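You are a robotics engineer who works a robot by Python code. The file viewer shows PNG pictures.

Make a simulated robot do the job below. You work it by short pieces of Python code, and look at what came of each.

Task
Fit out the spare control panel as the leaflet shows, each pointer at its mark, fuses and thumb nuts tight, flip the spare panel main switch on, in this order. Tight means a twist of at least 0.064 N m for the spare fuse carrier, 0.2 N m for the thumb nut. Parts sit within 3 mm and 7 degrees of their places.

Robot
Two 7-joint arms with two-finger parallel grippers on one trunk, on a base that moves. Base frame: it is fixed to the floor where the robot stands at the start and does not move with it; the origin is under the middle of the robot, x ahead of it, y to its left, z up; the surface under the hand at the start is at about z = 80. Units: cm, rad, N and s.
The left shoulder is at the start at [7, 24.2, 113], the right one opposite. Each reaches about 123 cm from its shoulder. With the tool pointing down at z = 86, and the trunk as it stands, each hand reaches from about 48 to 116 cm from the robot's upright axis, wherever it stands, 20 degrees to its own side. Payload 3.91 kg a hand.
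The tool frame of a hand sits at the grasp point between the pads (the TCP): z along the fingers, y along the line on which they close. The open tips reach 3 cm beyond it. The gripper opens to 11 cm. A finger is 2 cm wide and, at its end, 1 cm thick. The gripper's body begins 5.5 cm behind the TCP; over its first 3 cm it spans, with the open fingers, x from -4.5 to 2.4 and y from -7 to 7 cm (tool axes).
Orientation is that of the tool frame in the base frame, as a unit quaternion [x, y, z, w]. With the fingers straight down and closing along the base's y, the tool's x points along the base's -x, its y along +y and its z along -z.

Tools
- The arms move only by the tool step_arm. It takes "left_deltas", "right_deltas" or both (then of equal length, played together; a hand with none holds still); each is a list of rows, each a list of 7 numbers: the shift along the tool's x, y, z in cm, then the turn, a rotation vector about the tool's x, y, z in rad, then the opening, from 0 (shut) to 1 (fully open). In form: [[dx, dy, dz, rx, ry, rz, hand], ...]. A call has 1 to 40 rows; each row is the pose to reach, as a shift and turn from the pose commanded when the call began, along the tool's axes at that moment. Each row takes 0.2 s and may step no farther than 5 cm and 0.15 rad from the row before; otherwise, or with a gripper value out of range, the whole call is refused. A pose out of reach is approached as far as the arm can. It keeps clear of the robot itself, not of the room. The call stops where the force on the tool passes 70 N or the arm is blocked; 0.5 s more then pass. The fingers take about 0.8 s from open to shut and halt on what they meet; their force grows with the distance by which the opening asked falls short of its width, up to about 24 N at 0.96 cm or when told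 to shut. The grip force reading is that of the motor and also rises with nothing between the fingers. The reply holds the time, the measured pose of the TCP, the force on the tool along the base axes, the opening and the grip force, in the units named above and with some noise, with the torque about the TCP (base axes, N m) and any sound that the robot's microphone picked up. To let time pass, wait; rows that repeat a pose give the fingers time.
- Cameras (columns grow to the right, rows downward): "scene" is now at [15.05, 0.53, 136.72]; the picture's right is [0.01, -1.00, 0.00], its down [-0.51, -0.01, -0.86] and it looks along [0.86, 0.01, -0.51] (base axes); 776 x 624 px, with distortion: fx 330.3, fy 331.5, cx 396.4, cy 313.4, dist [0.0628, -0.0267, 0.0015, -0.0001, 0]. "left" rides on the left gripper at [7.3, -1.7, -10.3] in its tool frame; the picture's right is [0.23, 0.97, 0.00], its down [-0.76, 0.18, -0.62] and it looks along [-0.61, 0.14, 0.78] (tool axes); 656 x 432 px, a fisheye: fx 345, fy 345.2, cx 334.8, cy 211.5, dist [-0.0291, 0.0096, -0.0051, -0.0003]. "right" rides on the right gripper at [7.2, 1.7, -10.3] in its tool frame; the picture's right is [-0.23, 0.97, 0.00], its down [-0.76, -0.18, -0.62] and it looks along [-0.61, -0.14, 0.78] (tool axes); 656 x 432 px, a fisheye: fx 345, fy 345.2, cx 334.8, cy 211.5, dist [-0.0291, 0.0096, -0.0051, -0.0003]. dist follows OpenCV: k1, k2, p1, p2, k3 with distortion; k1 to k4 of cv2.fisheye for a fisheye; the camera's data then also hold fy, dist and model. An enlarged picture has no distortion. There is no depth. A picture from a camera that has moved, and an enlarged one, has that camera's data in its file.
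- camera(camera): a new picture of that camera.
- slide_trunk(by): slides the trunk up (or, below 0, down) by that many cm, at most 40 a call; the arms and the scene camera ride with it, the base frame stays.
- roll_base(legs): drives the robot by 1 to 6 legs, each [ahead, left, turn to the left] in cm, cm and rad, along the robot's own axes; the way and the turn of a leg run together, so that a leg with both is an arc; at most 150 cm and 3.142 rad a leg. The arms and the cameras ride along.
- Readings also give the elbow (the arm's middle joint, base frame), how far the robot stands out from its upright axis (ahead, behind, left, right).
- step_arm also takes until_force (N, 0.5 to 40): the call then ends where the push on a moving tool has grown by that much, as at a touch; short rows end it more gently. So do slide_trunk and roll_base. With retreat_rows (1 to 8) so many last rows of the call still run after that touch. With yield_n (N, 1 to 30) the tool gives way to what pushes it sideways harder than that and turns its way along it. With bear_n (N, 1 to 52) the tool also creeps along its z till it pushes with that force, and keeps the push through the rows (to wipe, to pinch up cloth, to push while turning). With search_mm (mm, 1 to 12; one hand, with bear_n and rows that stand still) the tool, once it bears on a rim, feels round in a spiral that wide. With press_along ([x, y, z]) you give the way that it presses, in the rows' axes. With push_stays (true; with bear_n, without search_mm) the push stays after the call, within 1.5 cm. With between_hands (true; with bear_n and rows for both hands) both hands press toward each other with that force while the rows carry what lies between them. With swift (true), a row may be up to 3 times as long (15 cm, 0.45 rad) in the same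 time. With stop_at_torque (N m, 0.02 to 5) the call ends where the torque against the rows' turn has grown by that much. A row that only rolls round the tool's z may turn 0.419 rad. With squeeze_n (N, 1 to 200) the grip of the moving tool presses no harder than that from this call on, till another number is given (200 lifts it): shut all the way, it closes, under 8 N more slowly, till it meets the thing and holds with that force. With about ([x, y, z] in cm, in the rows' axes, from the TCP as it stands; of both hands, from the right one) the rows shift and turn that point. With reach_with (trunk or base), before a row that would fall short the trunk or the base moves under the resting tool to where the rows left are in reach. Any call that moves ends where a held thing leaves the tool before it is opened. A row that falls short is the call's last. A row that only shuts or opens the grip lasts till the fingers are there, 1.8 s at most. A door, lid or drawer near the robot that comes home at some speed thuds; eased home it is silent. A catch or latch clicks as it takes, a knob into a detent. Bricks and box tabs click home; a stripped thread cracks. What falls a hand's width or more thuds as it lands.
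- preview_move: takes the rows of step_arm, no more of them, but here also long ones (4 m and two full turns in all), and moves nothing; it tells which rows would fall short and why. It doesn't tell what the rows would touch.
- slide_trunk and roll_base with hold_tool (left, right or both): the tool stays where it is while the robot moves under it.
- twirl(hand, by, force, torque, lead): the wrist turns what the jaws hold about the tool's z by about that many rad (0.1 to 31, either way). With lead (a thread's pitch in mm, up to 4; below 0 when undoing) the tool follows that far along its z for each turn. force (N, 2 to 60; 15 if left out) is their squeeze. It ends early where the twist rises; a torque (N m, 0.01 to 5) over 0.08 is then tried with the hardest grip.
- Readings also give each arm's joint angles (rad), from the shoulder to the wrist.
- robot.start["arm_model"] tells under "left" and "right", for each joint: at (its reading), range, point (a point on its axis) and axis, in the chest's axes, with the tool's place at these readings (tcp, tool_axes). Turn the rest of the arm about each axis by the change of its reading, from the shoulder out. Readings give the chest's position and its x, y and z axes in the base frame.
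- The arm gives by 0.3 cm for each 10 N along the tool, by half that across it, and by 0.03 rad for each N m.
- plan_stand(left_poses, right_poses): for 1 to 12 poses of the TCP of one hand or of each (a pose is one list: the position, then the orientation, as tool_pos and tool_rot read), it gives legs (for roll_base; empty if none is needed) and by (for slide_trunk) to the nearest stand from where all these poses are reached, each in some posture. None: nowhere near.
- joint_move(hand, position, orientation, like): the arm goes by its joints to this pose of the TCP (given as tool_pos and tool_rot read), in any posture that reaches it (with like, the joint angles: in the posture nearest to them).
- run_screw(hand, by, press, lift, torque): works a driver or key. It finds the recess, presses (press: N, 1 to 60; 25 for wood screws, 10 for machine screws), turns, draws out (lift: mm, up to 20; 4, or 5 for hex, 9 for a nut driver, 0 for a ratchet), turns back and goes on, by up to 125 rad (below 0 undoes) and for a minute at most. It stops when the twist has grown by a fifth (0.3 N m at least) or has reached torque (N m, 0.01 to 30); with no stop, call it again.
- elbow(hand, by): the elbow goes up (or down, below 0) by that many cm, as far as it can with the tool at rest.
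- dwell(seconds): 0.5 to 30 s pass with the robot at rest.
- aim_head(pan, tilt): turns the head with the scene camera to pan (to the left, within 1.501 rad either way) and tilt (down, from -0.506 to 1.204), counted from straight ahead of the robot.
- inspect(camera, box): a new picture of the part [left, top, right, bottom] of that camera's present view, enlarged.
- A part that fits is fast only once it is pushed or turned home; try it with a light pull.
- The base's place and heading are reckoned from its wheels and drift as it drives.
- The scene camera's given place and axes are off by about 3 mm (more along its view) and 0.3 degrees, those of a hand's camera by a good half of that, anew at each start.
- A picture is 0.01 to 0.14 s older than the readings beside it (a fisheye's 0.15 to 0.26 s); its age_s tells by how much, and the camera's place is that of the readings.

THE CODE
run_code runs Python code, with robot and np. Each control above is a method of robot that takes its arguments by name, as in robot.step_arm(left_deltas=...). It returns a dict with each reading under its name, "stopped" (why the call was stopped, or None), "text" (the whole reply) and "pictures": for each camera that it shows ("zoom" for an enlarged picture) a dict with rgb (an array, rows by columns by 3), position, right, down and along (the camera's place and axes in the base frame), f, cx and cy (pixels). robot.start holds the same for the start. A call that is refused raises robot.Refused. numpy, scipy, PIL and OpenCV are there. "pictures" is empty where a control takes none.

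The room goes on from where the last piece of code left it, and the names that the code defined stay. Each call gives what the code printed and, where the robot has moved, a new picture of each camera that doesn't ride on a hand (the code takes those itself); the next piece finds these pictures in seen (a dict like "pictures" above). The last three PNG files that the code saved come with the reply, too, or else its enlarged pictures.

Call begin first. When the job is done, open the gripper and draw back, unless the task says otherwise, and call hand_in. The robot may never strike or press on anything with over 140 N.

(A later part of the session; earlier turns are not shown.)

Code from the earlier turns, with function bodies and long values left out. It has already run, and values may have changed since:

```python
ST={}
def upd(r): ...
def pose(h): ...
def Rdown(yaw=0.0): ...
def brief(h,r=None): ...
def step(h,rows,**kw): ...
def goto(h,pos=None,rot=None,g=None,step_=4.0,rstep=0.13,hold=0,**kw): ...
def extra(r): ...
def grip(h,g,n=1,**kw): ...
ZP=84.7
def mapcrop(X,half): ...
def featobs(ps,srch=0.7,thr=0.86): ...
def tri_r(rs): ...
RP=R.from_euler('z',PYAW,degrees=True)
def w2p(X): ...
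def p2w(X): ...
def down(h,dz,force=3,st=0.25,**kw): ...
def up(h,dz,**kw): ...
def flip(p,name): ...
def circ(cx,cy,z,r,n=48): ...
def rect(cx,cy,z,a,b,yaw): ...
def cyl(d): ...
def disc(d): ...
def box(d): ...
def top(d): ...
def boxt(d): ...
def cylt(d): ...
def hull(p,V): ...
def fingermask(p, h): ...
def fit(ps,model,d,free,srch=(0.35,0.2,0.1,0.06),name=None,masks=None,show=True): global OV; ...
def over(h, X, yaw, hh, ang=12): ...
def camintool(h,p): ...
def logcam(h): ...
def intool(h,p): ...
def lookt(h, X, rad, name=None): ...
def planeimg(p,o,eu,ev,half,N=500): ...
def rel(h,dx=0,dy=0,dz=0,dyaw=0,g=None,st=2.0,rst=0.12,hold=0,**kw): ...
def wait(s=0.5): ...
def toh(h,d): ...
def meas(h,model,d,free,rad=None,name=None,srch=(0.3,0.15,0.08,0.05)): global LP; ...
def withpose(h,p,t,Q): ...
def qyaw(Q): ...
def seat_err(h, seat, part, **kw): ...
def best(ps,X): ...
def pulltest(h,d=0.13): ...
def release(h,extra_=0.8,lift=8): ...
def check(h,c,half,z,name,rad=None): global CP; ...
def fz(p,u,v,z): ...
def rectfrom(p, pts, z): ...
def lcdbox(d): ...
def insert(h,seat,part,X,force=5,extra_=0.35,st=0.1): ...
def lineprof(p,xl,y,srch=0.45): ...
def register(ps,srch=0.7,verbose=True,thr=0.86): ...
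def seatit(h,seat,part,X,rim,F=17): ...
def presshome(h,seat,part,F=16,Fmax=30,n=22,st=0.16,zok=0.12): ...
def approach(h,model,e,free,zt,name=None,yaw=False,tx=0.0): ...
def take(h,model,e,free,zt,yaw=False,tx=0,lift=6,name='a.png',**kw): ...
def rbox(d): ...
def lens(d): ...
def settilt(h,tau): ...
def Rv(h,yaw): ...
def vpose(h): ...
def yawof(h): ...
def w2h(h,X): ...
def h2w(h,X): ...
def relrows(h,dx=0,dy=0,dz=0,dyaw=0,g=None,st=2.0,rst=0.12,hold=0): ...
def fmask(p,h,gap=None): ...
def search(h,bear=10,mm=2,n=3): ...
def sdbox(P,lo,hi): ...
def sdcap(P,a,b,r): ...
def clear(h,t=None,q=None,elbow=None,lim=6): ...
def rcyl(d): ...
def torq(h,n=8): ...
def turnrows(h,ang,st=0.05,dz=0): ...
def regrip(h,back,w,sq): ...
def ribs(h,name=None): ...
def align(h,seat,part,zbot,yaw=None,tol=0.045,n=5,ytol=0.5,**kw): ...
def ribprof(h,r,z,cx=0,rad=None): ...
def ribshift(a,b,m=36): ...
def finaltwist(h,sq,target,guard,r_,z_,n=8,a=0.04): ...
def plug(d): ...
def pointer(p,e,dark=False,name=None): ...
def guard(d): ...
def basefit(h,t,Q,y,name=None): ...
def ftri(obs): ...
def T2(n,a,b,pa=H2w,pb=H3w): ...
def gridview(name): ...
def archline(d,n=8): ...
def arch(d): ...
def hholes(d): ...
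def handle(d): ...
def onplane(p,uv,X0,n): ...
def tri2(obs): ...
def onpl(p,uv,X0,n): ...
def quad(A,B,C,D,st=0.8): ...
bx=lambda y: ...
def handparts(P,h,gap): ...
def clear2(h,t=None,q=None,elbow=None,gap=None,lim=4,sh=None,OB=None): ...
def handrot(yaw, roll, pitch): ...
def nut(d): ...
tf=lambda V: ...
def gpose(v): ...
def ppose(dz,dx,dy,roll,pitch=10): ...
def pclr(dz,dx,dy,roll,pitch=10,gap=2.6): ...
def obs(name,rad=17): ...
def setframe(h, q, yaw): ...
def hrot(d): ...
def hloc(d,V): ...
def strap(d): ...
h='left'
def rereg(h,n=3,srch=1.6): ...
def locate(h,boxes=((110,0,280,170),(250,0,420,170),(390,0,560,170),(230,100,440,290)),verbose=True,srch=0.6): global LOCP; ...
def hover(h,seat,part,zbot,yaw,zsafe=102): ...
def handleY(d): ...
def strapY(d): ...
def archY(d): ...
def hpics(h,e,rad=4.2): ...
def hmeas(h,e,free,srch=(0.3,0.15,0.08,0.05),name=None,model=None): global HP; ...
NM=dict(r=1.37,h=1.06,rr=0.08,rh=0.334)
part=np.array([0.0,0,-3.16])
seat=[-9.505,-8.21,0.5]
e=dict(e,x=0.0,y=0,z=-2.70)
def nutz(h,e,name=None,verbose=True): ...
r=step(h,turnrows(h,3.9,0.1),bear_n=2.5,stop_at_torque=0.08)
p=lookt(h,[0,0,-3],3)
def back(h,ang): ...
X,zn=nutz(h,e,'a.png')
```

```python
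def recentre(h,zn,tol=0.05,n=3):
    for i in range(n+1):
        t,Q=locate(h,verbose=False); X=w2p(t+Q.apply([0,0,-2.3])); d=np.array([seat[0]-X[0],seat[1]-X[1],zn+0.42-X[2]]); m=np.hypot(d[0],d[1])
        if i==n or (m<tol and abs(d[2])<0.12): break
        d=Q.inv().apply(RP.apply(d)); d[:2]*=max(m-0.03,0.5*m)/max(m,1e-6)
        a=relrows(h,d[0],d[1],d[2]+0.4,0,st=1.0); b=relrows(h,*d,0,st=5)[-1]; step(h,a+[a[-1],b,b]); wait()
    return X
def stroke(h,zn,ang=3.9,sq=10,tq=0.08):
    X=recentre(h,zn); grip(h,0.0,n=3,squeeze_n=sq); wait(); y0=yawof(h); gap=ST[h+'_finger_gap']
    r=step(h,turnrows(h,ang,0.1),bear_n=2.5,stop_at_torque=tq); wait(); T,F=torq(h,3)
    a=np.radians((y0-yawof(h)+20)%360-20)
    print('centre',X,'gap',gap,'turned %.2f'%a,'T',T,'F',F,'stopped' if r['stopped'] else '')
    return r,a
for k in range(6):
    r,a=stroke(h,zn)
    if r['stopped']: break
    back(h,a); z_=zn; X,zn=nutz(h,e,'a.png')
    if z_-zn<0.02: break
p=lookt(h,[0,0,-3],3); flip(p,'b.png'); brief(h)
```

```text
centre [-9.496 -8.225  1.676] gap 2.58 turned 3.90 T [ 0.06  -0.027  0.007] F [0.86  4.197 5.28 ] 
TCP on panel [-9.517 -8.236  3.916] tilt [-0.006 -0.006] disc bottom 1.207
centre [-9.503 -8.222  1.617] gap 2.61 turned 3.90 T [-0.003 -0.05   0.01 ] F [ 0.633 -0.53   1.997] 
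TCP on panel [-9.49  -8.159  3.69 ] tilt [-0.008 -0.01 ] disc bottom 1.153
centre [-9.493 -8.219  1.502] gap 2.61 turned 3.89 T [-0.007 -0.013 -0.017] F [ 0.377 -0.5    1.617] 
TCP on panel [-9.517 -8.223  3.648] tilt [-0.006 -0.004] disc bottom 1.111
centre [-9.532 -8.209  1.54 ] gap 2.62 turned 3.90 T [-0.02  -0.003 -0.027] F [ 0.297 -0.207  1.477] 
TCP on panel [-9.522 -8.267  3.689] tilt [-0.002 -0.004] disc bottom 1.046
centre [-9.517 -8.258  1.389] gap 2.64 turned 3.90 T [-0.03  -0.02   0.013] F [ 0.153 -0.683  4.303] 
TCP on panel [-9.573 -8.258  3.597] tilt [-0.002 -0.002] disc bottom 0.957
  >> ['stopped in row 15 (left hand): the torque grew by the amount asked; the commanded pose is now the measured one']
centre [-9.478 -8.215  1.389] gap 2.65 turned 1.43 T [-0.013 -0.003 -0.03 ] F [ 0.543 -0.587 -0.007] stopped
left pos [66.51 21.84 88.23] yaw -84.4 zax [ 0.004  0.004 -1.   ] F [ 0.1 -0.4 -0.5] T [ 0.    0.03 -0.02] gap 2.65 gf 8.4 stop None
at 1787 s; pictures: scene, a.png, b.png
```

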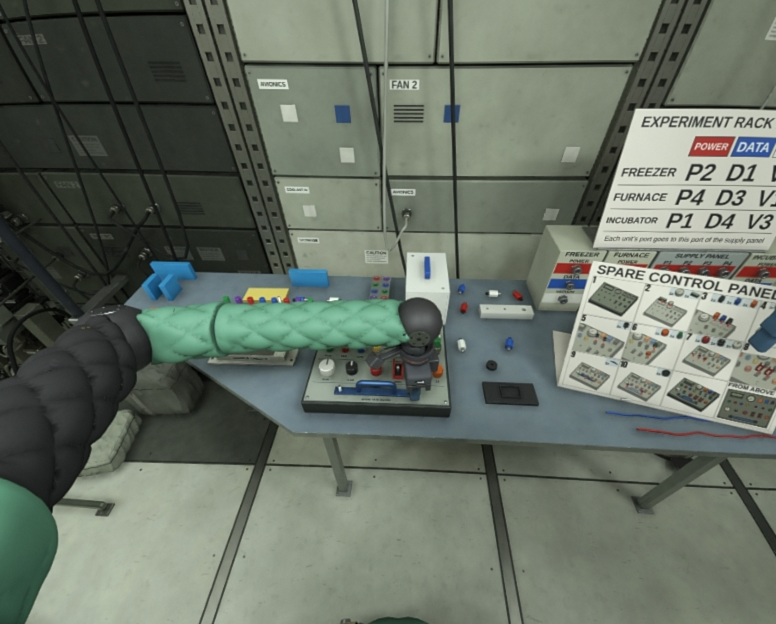

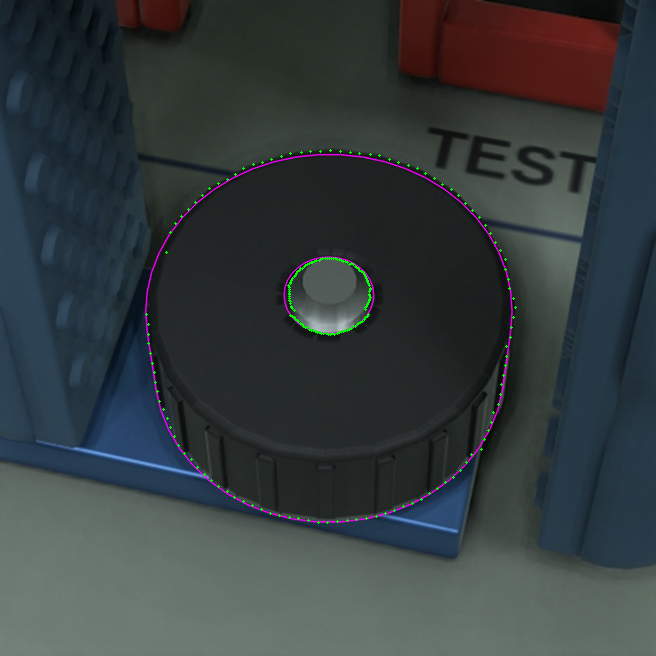

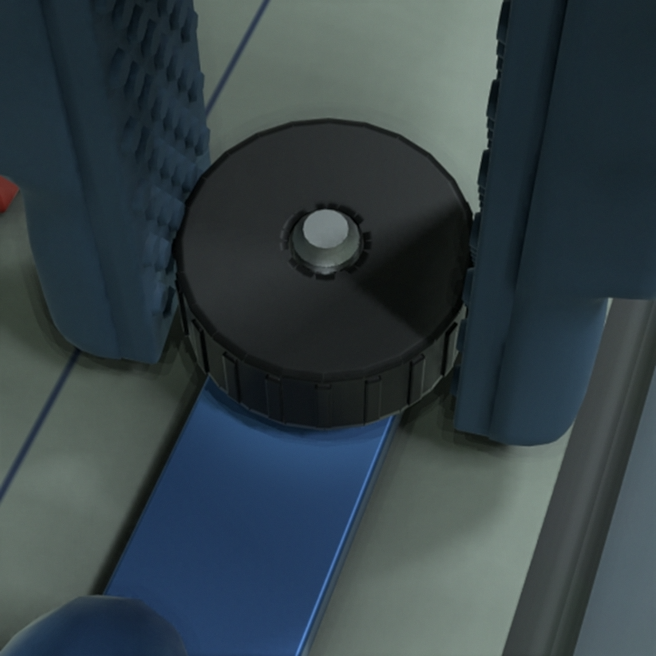

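```python
finaltwist(h,200,0.25,0.3,1.38,-2.15,n=8,a=0.04)
p=lookt(h,[0,0,-3],3); flip(p,'b.png'); brief(h)
```

```text
left pos [66.51 21.84 88.23] yaw -84.4 zax [ 0.003  0.006 -1.   ] F [ 0.3 -0.3  0.2] T [-0.05 -0.03  0.  ] gap 2.55 gf 22.7 stop None
rest [-0.017 -0.047  0.005]
yaw -86.6 end 0.08 [0.04, 0.07, 0.04, 0.01, 0.07] mean 0.046 slip deg 0.0 gf 22.8 [0.98, -0.62, 0.09]
yaw -88.7 end 0.09 [0.08, 0.0, 0.03, 0.04, 0.04] mean 0.038 slip deg 0.0 gf 22.9 [0.23, -0.33, -0.26]
yaw -91.1 end 0.12 [0.01, 0.02, 0.06, 0.04, 0.02] mean 0.030 slip deg 0.0 gf 23.0 [-0.03, -0.05, -0.29]
yaw -93.6 end 0.08 [0.06, 0.08, 0.09, 0.04, 0.03] mean 0.060 slip deg 0.0 gf 23.1 [0.73, -0.4, -0.4]
yaw -95.8 end 0.07 [-0.01, 0.06, 0.06, 0.05, 0.04] mean 0.040 slip deg 0.0 gf 22.7 [0.08, -0.59, 0.19]
yaw -98.1 end 0.11 [0.06, 0.05, 0.04, 0.03, 0.02] mean 0.040 slip deg 0.0 gf 23.4 [0.3, -0.5, 0.2]
yaw -100.2 end 0.08 [0.07, 0.0, 0.01, 0.07, 0.02] mean 0.034 slip deg 0.0 gf 23.4 [-0.03, -0.14, -0.51]
yaw -102.3 end 0.04 [0.04, 0.07, 0.05, 0.04, 0.04] mean 0.048 slip deg 0.0 gf 22.9 [-0.29, -0.06, 4.21]
left pos [66.51 21.84 88.22] yaw -102.3 zax [ 0.004  0.008 -1.   ] F [0.1 0.  4.2] T [-0.05 -0.02  0.04] gap 2.55 gf 22.9 stop None
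at 1820 s; pictures: scene, b.png
```

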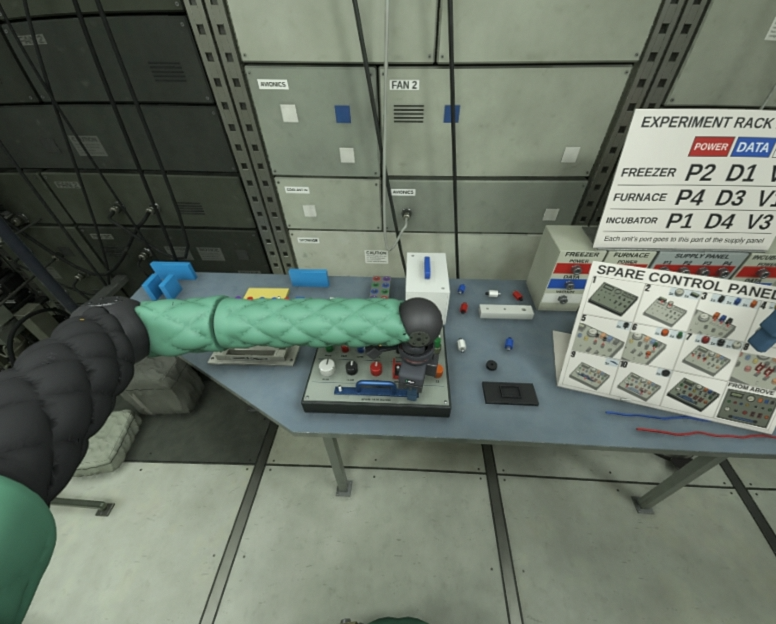

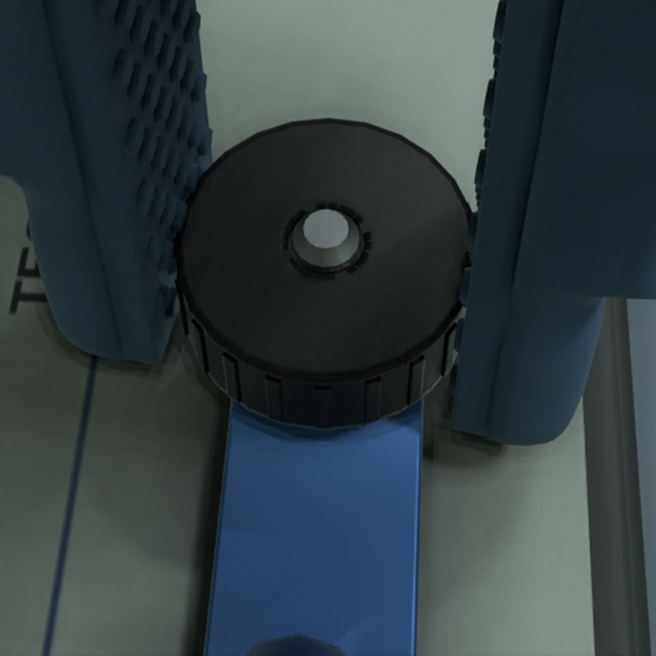

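```python
def twist(h,n,a,guard,target,st=0.02):
    pr_=ribprof(h,1.38,-2.15)
    for i in range(n):
        r=step(h,turnrows(h,a,st),stop_at_torque=guard); t1=ST[h+'_wrist_torque'][2]; Ts=[]
        for k in range(3):
            r2=wait(); Ts.append(r2[h+'_wrist_torque'][2])
            if extra(r2): print('  >>',extra(r2))
        p2=ribprof(h,1.38,-2.15); sl=ribshift(pr_,p2); pr_=p2
        print('yaw %.1f'%yawof(h),'end',t1,Ts,'slip deg',sl,'gf',ST[h+'_gripper_force'],ST[h+'_mean force'])
        if r['stopped'] or max(t1,np.mean(Ts))>target or abs(sl)>2 or 'heard' in r['text']: break
    return r
r=twist(h,8,0.14,0.22,0.25)
p=lookt(h,[0,0,-3],3); flip(p,'b.png'); brief(h)
```

```text
yaw -110.5 end 0.16 [0.02, 0.06, 0.04] slip deg 0.0 gf 23.0 [0.16, -0.21, 4.61]
yaw -118.6 end 0.17 [0.08, 0.04, 0.04] slip deg 0.0 gf 23.2 [-0.04, -0.41, 1.32]
yaw -126.8 end 0.17 [0.06, 0.07, 0.02] slip deg 0.0 gf 23.1 [0.4, -0.65, 2.46]
yaw -134.8 end 0.14 [0.06, 0.05, 0.06] slip deg 0.0 gf 23.1 [0.16, -0.34, 1.88]
yaw -142.7 end 0.17 [0.11, 0.05, 0.09] slip deg 0.0 gf 22.9 [0.52, -0.13, 2.27]
yaw -150.5 end 0.21 [0.08, 0.03, 0.04] slip deg 0.0 gf 22.7 [0.03, -0.96, 1.45]
yaw -158.7 end 0.24 [0.11, 0.05, 0.06] slip deg 0.25 gf 23.0 [0.18, -0.05, 1.9]
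yaw -166.7 end 0.23 [0.1, 0.11, 0.05] slip deg 0.75 gf 22.7 [0.54, -0.49, 1.93]
left pos [66.5  21.86 88.21] yaw -166.7 zax [ 0.002  0.004 -1.   ] F [ 0.6 -0.5  1.9] T [-0.05 -0.05  0.05] gap 2.56 gf 22.7 stop None
at 1851 s; pictures: scene, b.png
```

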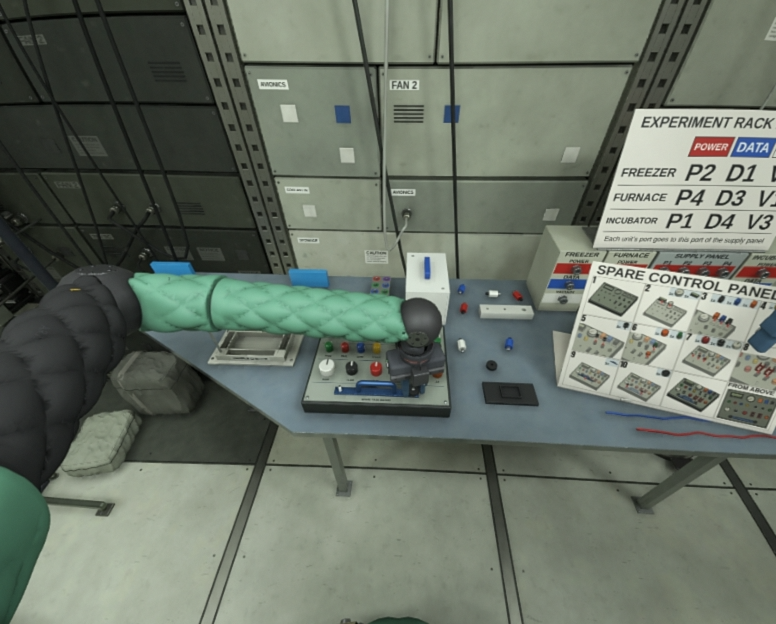

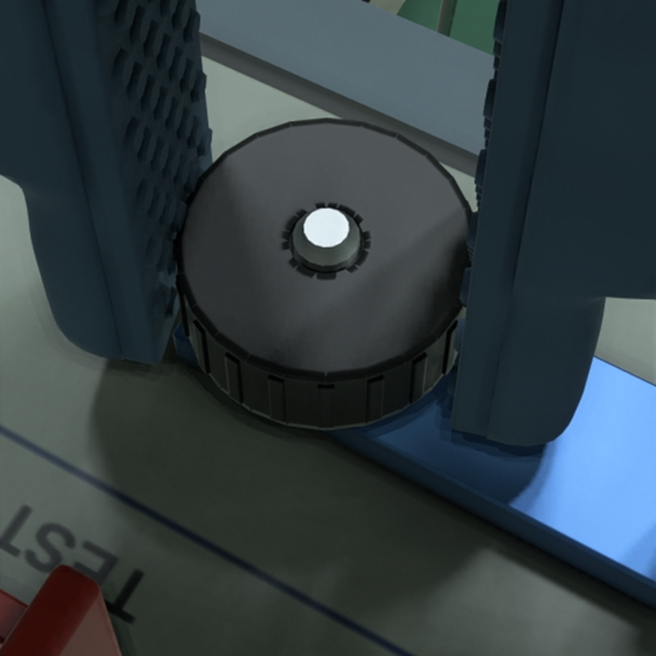

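```python
r=twist(h,5,0.14,0.3,0.285)
p=lookt(h,[0,0,-3],3); flip(p,'b.png'); brief(h)
```

```text
yaw -174.5 end 0.24 [0.11, 0.04, 0.09] slip deg 0.5 gf 23.3 [0.4, -0.47, 1.62]
yaw 177.2 end 0.28 [0.16, 0.08, 0.09] slip deg 1.0 gf 23.3 [0.46, -0.55, 1.83]
yaw 169.4 end 0.25 [0.11, 0.09, 0.05] slip deg 4.75 gf 22.7 [0.16, -0.53, 1.65]
left pos [66.5  21.87 88.2 ] yaw 169.4 zax [ 0.001  0.006 -1.   ] F [ 1.  -0.3  1.6] T [-0.02 -0.01  0.05] gap 2.62 gf 22.7 stop None
at 1863 s; pictures: scene, b.png
```

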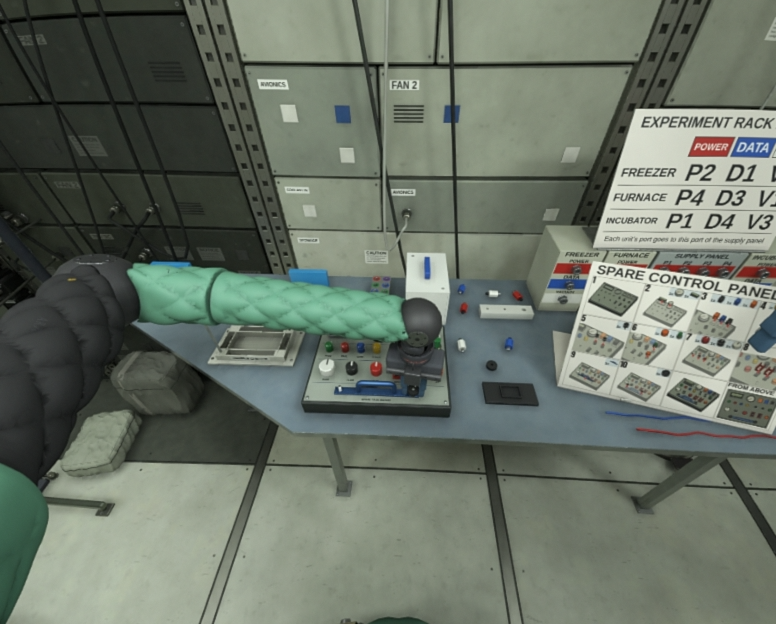

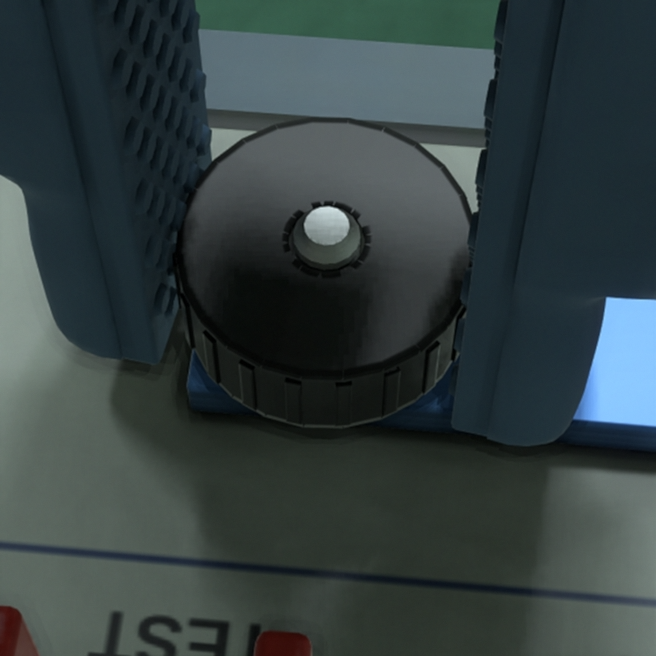

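```python
a=np.radians((-2.6-yawof(h)+20)%360-20); print(a)
back(h,a); brief(h); X,zn=nutz(h,e,'a.png')
recentre(h,zn); grip(h,0.0,n=3,squeeze_n=200); wait(); brief(h); print(torq(h,5))
r=twist(h,3,0.12,0.32,0.29)
```

```text
3.2804286694817897
left pos [66.5  21.87 88.22] yaw -3.0 zax [ 0.006  0.004 -1.   ] F [-0.4 -0.2 -0.4] T [-0.02 -0.01  0.01] gap 3.39 gf 0.1 stop None
TCP on panel [-9.539 -8.244  3.685] tilt [-0.006 -0.004] disc bottom 0.948
left pos [66.51 22.01 88.19] yaw -3.0 zax [ 0.004  0.006 -1.   ] F [ 0.8 -1.2  0.1] T [ 0.    0.03 -0.03] gap 2.59 gf 23.7 stop None
(array([-0.018,  0.004,  0.01 ]), array([ 0.194, -0.808,  0.186]))
yaw -9.4 end 0.28 [0.14, 0.09, 0.04] slip deg 2.0 gf 23.6 [-0.21, 4.18, -0.15]
yaw -16.6 end 0.16 [0.13, 0.14, 0.07] slip deg 4.75 gf 23.9 [0.14, -1.17, 0.31]
at 1880 s; pictures: scene, a.png
```

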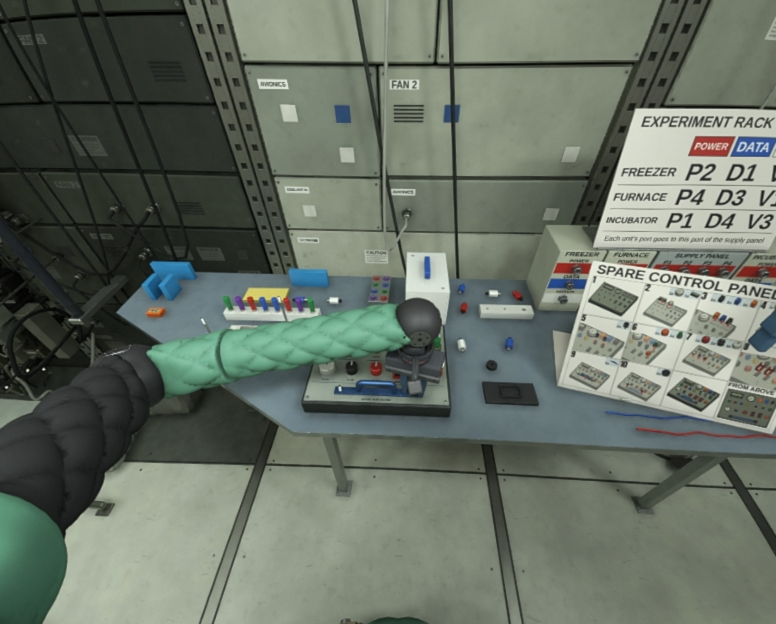

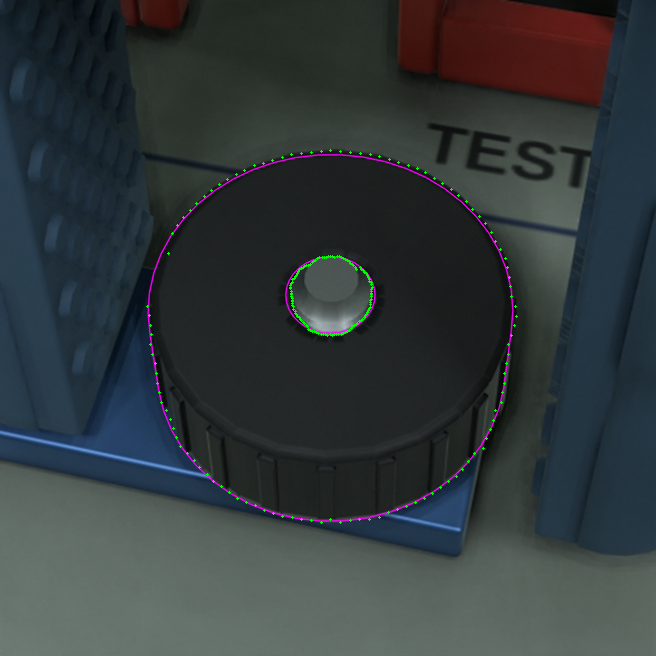

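```python
print(ST['left_elbow'],ST['chest position'])
grip(h,3.4/11); wait(); rel(h,dz=2.5,st=0.5,until_force=4); rel(h,dz=9); wait(); brief(h); print(ST['left_elbow'])
goto(h,[77.5,1.3,101],Rdown(0),g=4.4/11); print(ST['left_elbow'],clear(h,lim=8)); goto(h,[77.5,1.3,89],Rdown(0),step_=2,until_force=5); wait(); brief(h); print(ST['left_elbow'],clear(h,lim=8))
zs=[ (wait(),pose(h)[0][2])[1] for i in range(2)]
e=toh(h,dict(NM,x=77.5,y=1.3,z=80.56)); e['z']=80.58-np.mean(zs); e=meas(h,nut,e,['x','y'],srch=(0.7,0.4,0.2,0.1,0.05),name='b.png')
```

```text
[58.87, 71.23, 100.74] [10.92, 25.22, 127.77]
left pos [66.57 21.79 99.68] yaw -16.6 zax [ 0.005  0.003 -1.   ] F [ 0.  -0.1 -0.3] T [ 0.01 -0.02 -0.01] gap 3.41 gf 0.1 stop None
[63.84, 71.39, 110.53]
[69.68, 51.08, 113.96] []
left pos [77.63  1.35 88.97] yaw 0.0 zax [ 0.002  0.    -1.   ] F [ 0.3  0.  -0.3] T [-0.05 -0.03  0.  ] gap 4.38 gf 0.1 stop None
[67.84, 51.22, 108.62] []
fit {'r': 1.37, 'h': 1.06, 'rr': 0.08, 'rh': 0.334, 'x': -0.506, 'y': 0.109, 'z': np.float64(-8.39)} n 239 med 0.007 inl 0.97
at 1893 s; pictures: scene, b.png
```

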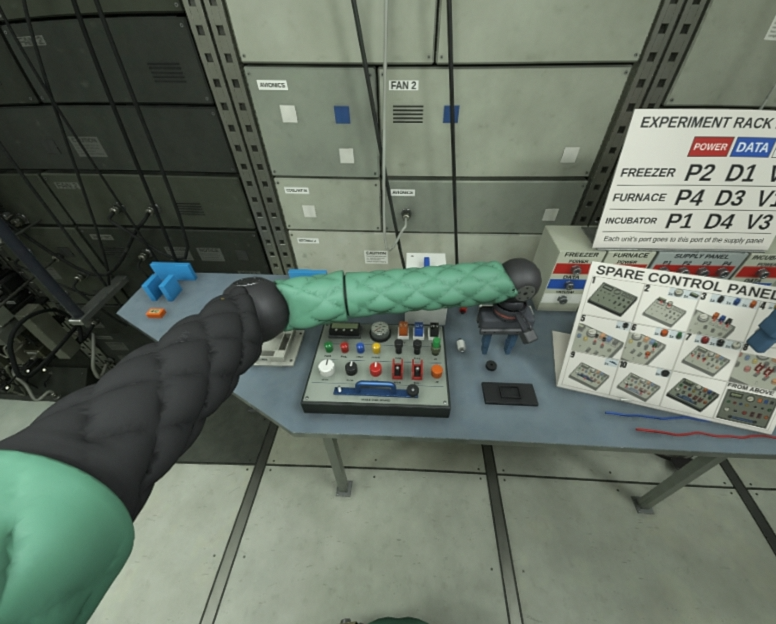

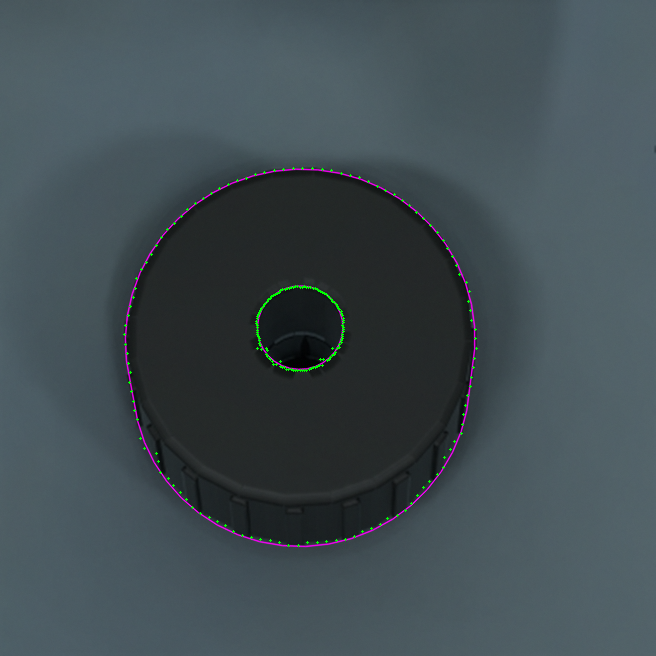

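```python
e=take(h,nut,e,['x','y'],-2.75,lift=7)
ez=meas(h,nut,dict(e,y=0),['x','z'],srch=(0.1,0.05))
if 2.4<ST['left_finger_gap']<2.8:
    xx=(e['x']+ez['x'])/2; zz=(e['z']+ez['z'])/2; e=dict(e,x=xx,y=0,z=zz)
    part=np.array([xx,0,zz-0.46]); seat=[-9.505,8.2,0.5]; print(part)
    hover(h,seat,part,3.2,0,zsafe=101); print(ST['left_elbow'])
    X=align(h,seat,part,2.7,0,tol=0.035,ytol=1.5)
    r=rel(h,dz=-2.2,st=0.1,until_force=3); wait(); brief(h); X,Q,t=seat_err(h,seat,part,verbose=False)
    X,zn=nutz(h,e); p=lookt(h,[0,0,-3],3); flip(p,'b.png')
```

```text
fit {'r': 1.37, 'h': 1.06, 'rr': 0.08, 'rh': 0.334, 'x': 0.021, 'y': 0.073, 'z': np.float64(-2.83)} n 240 med 0.012 inl 0.95
fit {'r': 1.37, 'h': 1.06, 'rr': 0.08, 'rh': 0.334, 'x': 0.017, 'y': 0.075, 'z': np.float64(-2.83)} n 238 med 0.012 inl 0.96
left pos [77.21  1.33 83.49] yaw -0.0 zax [ 0.002  0.002 -1.   ] F [-0.9  0.4  0. ] T [-0.01 -0.02 -0.01] gap 4.38 gf 0.1 stop None
left pos [77.25  1.37 83.5 ] yaw 0.5 zax [-0.     0.004 -1.   ] F [ 0.  -0.7 -0.6] T [0.   0.03 0.04] gap 2.52 gf 24.1 stop None
fit {'r': 1.37, 'h': 1.06, 'rr': 0.08, 'rh': 0.334, 'x': -0.053, 'y': 0.009, 'z': np.float64(-2.83)} n 189 med 0.009 inl 0.97
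left pos [77.09  1.34 90.5 ] yaw 0.5 zax [-0.     0.004 -1.   ] F [-0.1  0.4  0.3] T [ 0.04  0.   -0.01] gap 2.52 gf 23.9 stop None
fit {'r': 1.37, 'h': 1.06, 'rr': 0.08, 'rh': 0.334, 'x': -0.085, 'y': 0.007, 'z': -2.781} n 189 med 0.006 inl 1.00
fit {'r': 1.37, 'h': 1.06, 'rr': 0.08, 'rh': 0.334, 'x': -0.059, 'y': 0.014, 'z': np.float64(-2.83)} n 189 med 0.006 inl 0.98
fit {'r': 1.37, 'h': 1.06, 'rr': 0.08, 'rh': 0.334, 'x': -0.102, 'y': 0, 'z': -2.75} n 189 med 0.007 inl 0.99
[-0.08  0.   -3.25]
left pos [67.39 38.16 91.11] yaw -2.9 zax [ 0.004 -0.002 -1.   ] F [-0.3  0.2 -0.4] T [ 0.02 -0.02  0.  ] gap 2.52 gf 23.9 stop None
[53.2, 86.57, 110.21]
reg ['BOARD', 'FAIL', 'SPARE', 'TASK'] 0 lamps 7 line pts; w [ 0.017 -0.014  0.091] [0.0002, 0.0046, -0.0011] med res 0.18
part at [-9.358  8.124  3.284] hand yaw on panel -0.38 tilt [0.001 0.002] map-reading [-0.95   0.6    0.124]
part at [-9.555  8.131  2.727] hand yaw on panel -0.43 tilt [-0.001  0.003] map-reading [-0.97   0.556  0.067]
part at [-9.505  8.168  2.641] hand yaw on panel -0.43 tilt [-0.001  0.003] map-reading [-0.9    0.522  0.141]
  >> ["stopped in row 19 (left hand): the force on the tool changed by as much as was asked; the commanded pose now lies on the row's line, as far along as the tool got"]
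left pos [67.26 38.39 88.7 ] yaw -2.9 zax [ 0.004 -0.002 -1.   ] F [ 0.8 -1.  -1.6] T [-0.06 -0.03  0.01] gap 2.49 gf 23.6 stop None
part at [-9.521  8.201  0.921] hand yaw on panel -0.39 tilt [-0.004  0.002] map-reading [-0.995  0.454  0.171]
TCP on panel [-9.453  8.207  4.171] tilt [-0.004  0.002] disc bottom 1.328
at 1916 s; pictures: scene, a.png, b.png
```

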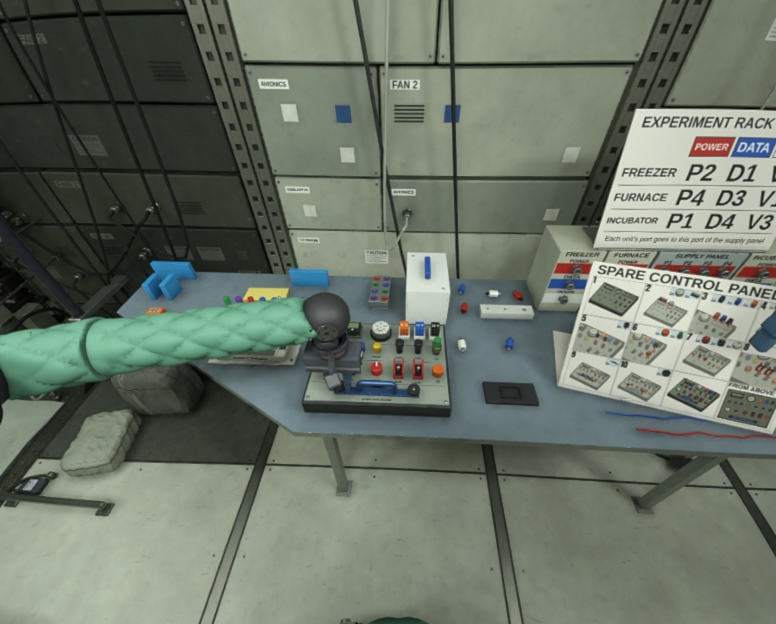

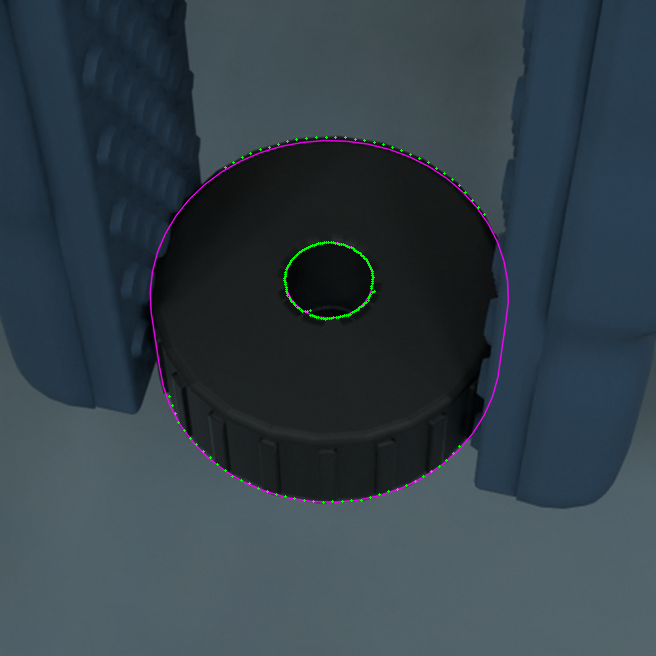

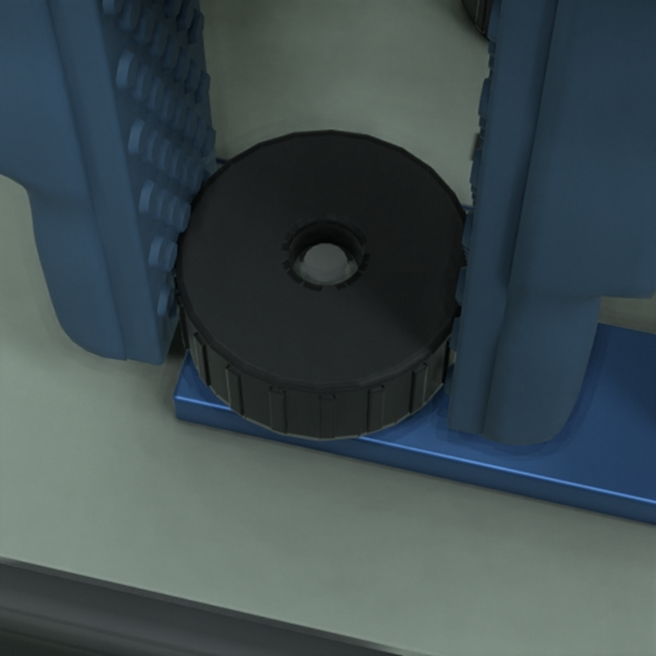

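```python
print(ST["left joints allow a turn about the tool's z of"], clear(h))
grip(h,0.0,n=2,squeeze_n=10); wait()
r=step(h,turnrows(h,1.6,0.1),bear_n=2.5,stop_at_torque=0.08); wait(); print(torq(h,3))
a=np.radians((-2.9-yawof(h)+20)%360-20); back(h,a); e=dict(e,z=-2.7); X,zn=nutz(h,e,'a.png')
for k in range(8):
    r,a=stroke(h,zn,ang=3.8); print('   elbow',ST['left_elbow'])
    if r['stopped']: break
    back(h,a); z_=zn; X,zn=nutz(h,e,'a.png')
    if z_-zn<0.01: break
p=lookt(h,[0,0,-3],3); flip(p,'b.png'); brief(h)
```

```text
[4.363, -1.745] []
(array([-0.09 ,  0.133, -0.01 ]), array([-2.697, -3.707,  4.087]))
TCP on panel [-9.43   8.208  4.118] tilt [0.004 0.002] disc bottom 1.310
centre [-9.478  8.173  1.778] gap 2.65 turned 3.80 T [-0.02  -0.027 -0.003] F [ 0.317 -0.137  4.17 ] 
   elbow [55.91, 86.76, 117.46]
TCP on panel [-9.495  8.224  4.027] tilt [-0.002  0.   ] disc bottom 1.249
centre [-9.491  8.224  1.728] gap 2.63 turned 3.80 T [-0.02   0.027 -0.023] F [ 0.487 -0.353  1.343] 
   elbow [55.16, 86.48, 115.74]
TCP on panel [-9.503  8.267  3.892] tilt [-0.004  0.002] disc bottom 1.179
centre [-9.475  8.183  1.556] gap 2.63 turned 3.80 T [ 0.103 -0.013  0.027] F [-0.203  3.727  1.557] 
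   elbow [54.68, 86.93, 114.41]
TCP on panel [-9.473  8.101  3.737] tilt [0.002 0.002] disc bottom 1.124
centre [-9.526  8.221  1.552] gap 2.61 turned 3.80 T [-0.04  -0.03  -0.007] F [ 0.307 -0.947  1.107] 
   elbow [54.36, 86.86, 112.89]
TCP on panel [-9.447  8.274  3.696] tilt [0.002 0.004] disc bottom 1.073
centre [-9.501  8.228  1.505] gap 2.67 turned 3.80 T [-0.04  -0.077  0.027] F [ 4.467 -1.733  1.007] 
   elbow [53.42, 86.83, 112.41]
TCP on panel [-9.539  8.267  3.616] tilt [0.002 0.004] disc bottom 1.035
centre [-9.526  8.21   1.441] gap 2.63 turned 3.80 T [-0.06  -0.023  0.007] F [ 0.687 -1.047  4.72 ] 
   elbow [53.43, 86.43, 111.14]
TCP on panel [-9.53   8.232  3.761] tilt [0.    0.002] disc bottom 0.942
  >> ['stopped in row 8 (left hand): the torque grew by the amount asked; the commanded pose is now the measured one']
centre [-9.53   8.227  1.461] gap 2.6 turned 0.65 T [-0.003 -0.02  -0.013] F [ 0.033 -0.007  1.4  ] stopped
   elbow [48.82, 84.94, 101.56]
left pos [67.15 38.24 88.42] yaw -40.5 zax [-0.004 -0.    -1.   ] F [-0.8 -0.4  1.6] T [ 0.03 -0.03  0.01] gap 2.61 gf 9.0 stop None
at 2056 s; pictures: scene, a.png, b.png
```

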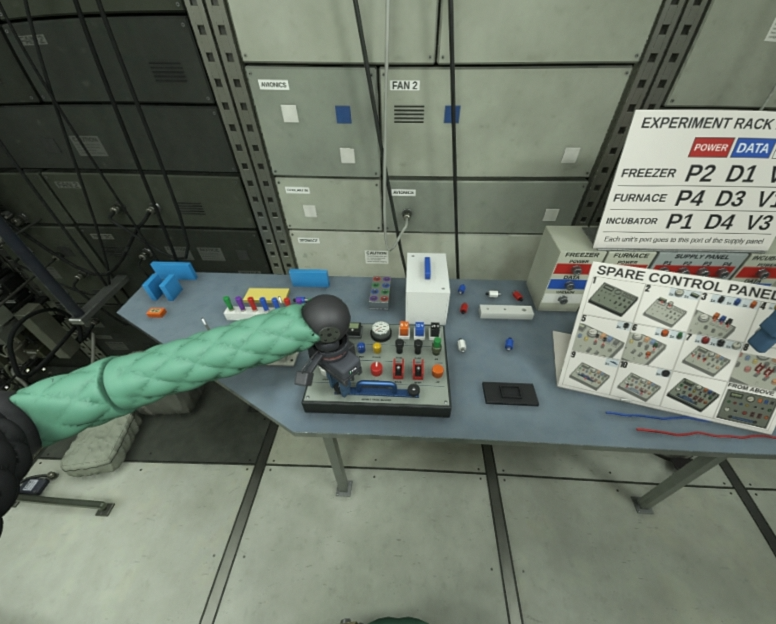

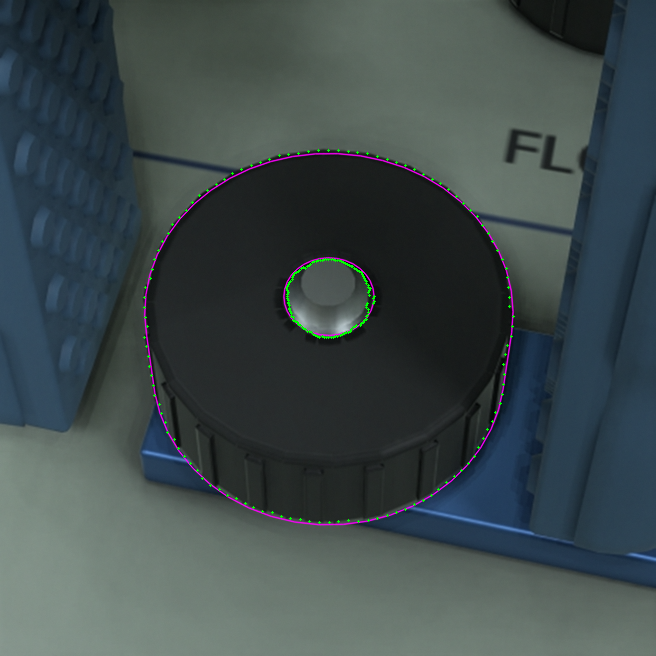

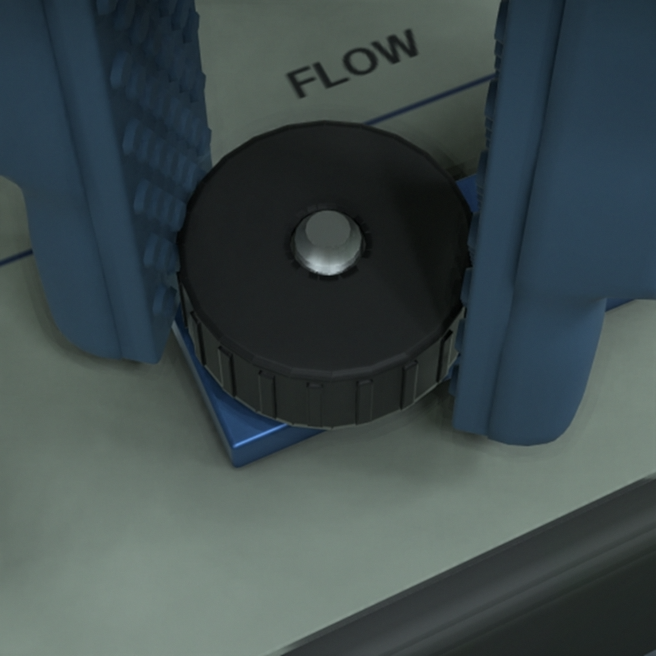

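```python
grip(h,0.0,n=4,squeeze_n=200); wait(); brief(h); print(torq(h,4))
r=twist(h,18,0.14,0.3,0.285)
p=lookt(h,[0,0,-3],3); flip(p,'b.png'); brief(h); print(ST['left_elbow'])
```

```text
left pos [67.15 38.24 88.42] yaw -40.5 zax [-0.004 -0.    -1.   ] F [-0.6 -0.9  1.8] T [-0.04 -0.05  0.02] gap 2.57 gf 22.9 stop None
(array([-0.033, -0.015, -0.007]), array([ 0.425, -0.495,  1.248]))
yaw -48.4 end 0.09 [0.05, 0.05, 0.05] slip deg 0.0 gf 23.2 [0.67, -0.38, 1.19]
yaw -56.1 end 0.15 [0.05, 0.07, 0.03] slip deg 0.0 gf 23.2 [0.53, -0.26, 1.27]
yaw -64.0 end 0.17 [0.06, 0.06, 0.03] slip deg 0.0 gf 23.0 [0.41, -0.75, 1.27]
yaw -72.2 end 0.18 [0.07, 0.06, 0.04] slip deg 0.0 gf 23.0 [0.19, -0.13, 1.06]
yaw -80.2 end 0.09 [0.06, 0.06, 0.05] slip deg 0.0 gf 23.5 [0.09, -0.88, -0.14]
yaw -88.2 end 0.07 [0.04, 0.07, 0.07] slip deg 0.0 gf 23.2 [0.16, -0.47, -0.31]
yaw -96.3 end 0.24 [0.11, 0.09, 0.08] slip deg 0.0 gf 23.1 [0.01, -0.78, -0.18]
yaw -104.4 end 0.24 [0.13, 0.04, 0.08] slip deg 0.0 gf 22.8 [0.96, -0.76, -3.36]
yaw -112.3 end 0.24 [0.13, 0.06, 0.09] slip deg 0.25 gf 23.6 [2.78, 2.63, -0.75]
yaw -120.2 end 0.21 [0.08, 0.09, 0.09] slip deg 1.25 gf 23.7 [0.2, -0.52, -3.21]
yaw -128.5 end 0.24 [0.16, 0.09, 0.1] slip deg 1.75 gf 24.1 [0.55, -1.6, -0.06]
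yaw -136.5 end 0.19 [0.11, 0.11, 0.11] slip deg 5.25 gf 24.1 [4.21, -1.19, -0.06]
left pos [67.2  38.24 88.46] yaw -136.5 zax [-0.    -0.004 -1.   ] F [ 3.1 -1.6 -0.5] T [ 0.04 -0.06  0.11] gap 2.58 gf 24.1 stop None
[51.64, 86.3, 107.58]
at 2105 s; pictures: scene, b.png
```

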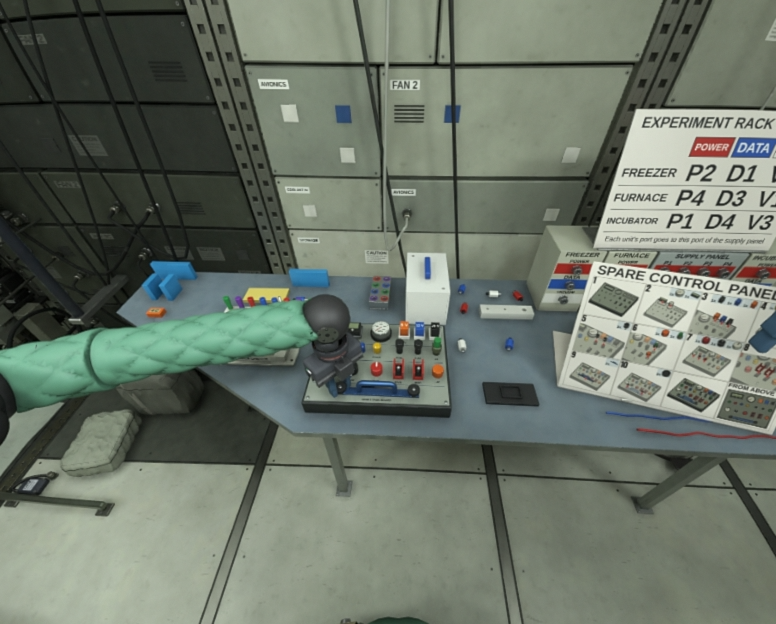

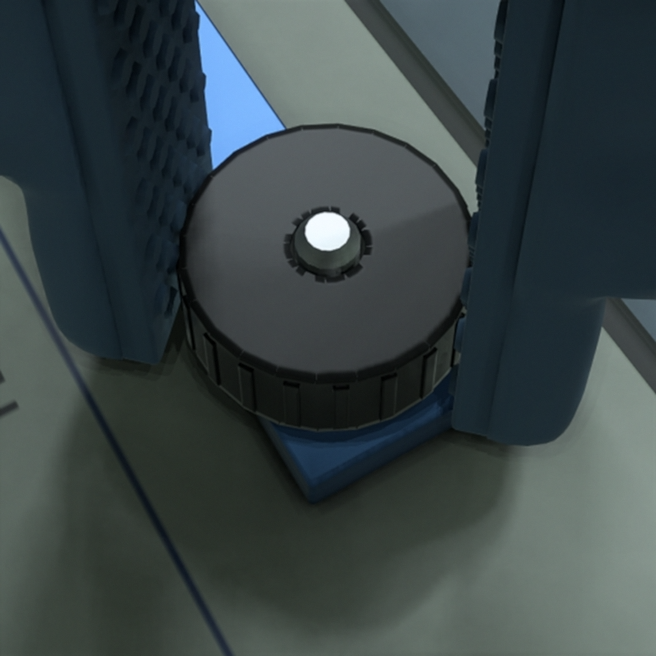

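```python
a=np.radians((-2.9-yawof(h)+20)%360-20); back(h,a); X,zn=nutz(h,e,'a.png')
for rep in range(2):
    print(recentre(h,zn-0.1)); grip(h,0.0,n=3,squeeze_n=200); wait(); print(ST['left_finger_gap'],torq(h,4))
    r=twist(h,4,0.12,0.32,0.29)
    a=np.radians((-2.9-yawof(h)+20)%360-20); back(h,a)
X,zn=nutz(h,e,'a.png'); print(ST['left_elbow'])
```

```text
TCP on panel [-9.505  8.257  3.803] tilt [0.004 0.007] disc bottom 0.936
[-9.472  8.151  1.246]
2.57 (array([ 0.01 ,  0.   , -0.005]), array([ 0.343, -0.453,  1.485]))
yaw -9.6 end 0.24 [0.12, 0.06, 0.05] slip deg 6.0 gf 24.5 [0.83, -0.31, 0.98]
[-9.539  8.23   1.258]
2.55 (array([-0.023, -0.028, -0.03 ]), array([ 0.373, -0.74 , -0.068]))
yaw -9.9 end 0.23 [0.09, 0.05, 0.0] slip deg 6.25 gf 23.6 [0.75, -1.0, -0.05]
TCP on panel [-9.527  8.203  3.533] tilt [0.004 0.002] disc bottom 0.941
[47.53, 84.11, 98.56]
at 2133 s; pictures: scene, a.png
```

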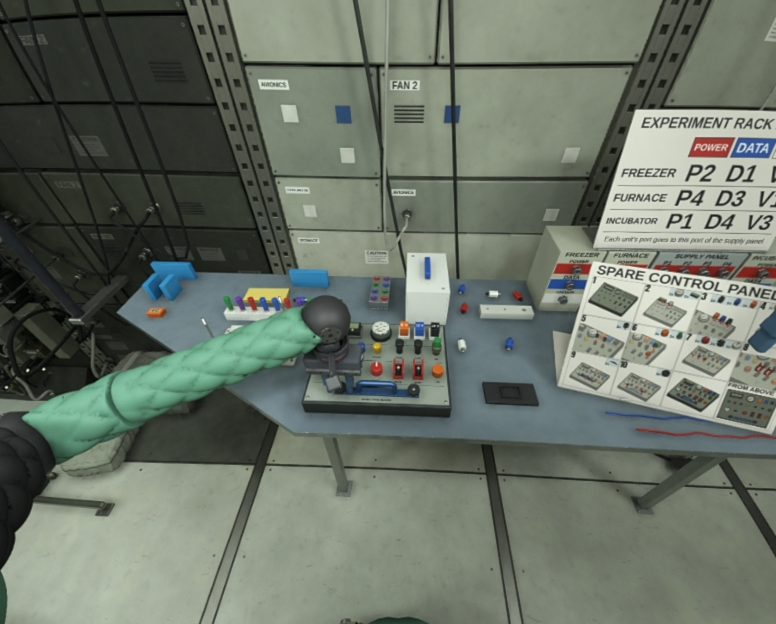

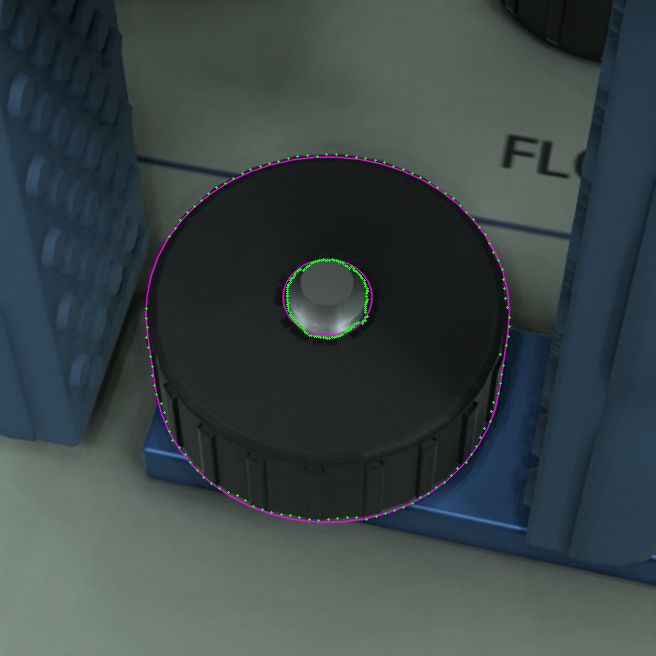

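```python
upd(robot.elbow(hand=h,by=10)); wait(); print(ST['left_elbow'])
print(recentre(h,zn-0.05)); grip(h,0.0,n=3,squeeze_n=200); wait(); pr_=ribprof(h,1.38,-2.15); tot=0
for i in range(8):
    y0=yawof(h); r=step(h,turnrows(h,0.1,0.025),stop_at_torque=0.33); t1=ST[h+'_wrist_torque'][2]; wait(); p2=ribprof(h,1.38,-2.15); sl=ribshift(pr_,p2); pr_=p2
    tot+=y0-yawof(h)-sl; print('end',t1,'hand %.1f slip %.2f nut total %.1f'%(y0-yawof(h),sl,tot),'gap',ST[h+'_finger_gap'])
    if r['stopped']: break
a=np.radians((-2.9-yawof(h)+20)%360-20); back(h,a); X,zn=nutz(h,e,'a.png')
```

```text
[52.24, 86.3, 108.59]
[-9.544  8.176  1.279]
end 0.07 hand 5.3 slip 4.75 nut total 0.5 gap 2.48
end 0.32 hand 5.6 slip 3.50 nut total 2.7 gap 2.49
end 0.29 hand 5.7 slip 0.50 nut total 7.9 gap 2.49
end 0.3 hand 6.2 slip 0.75 nut total 13.3 gap 2.49
end 0.35 hand 5.3 slip 0.25 nut total 18.4 gap 2.49
end 0.36 hand 5.8 slip 0.50 nut total 23.6 gap 2.49
end 0.39 hand 5.7 slip 0.50 nut total 28.9 gap 2.5
end 0.41 hand 5.7 slip 0.50 nut total 34.1 gap 2.5
TCP on panel [-9.521  8.206  3.564] tilt [0.006 0.002] disc bottom 0.929
at 2154 s; pictures: scene, a.png
```

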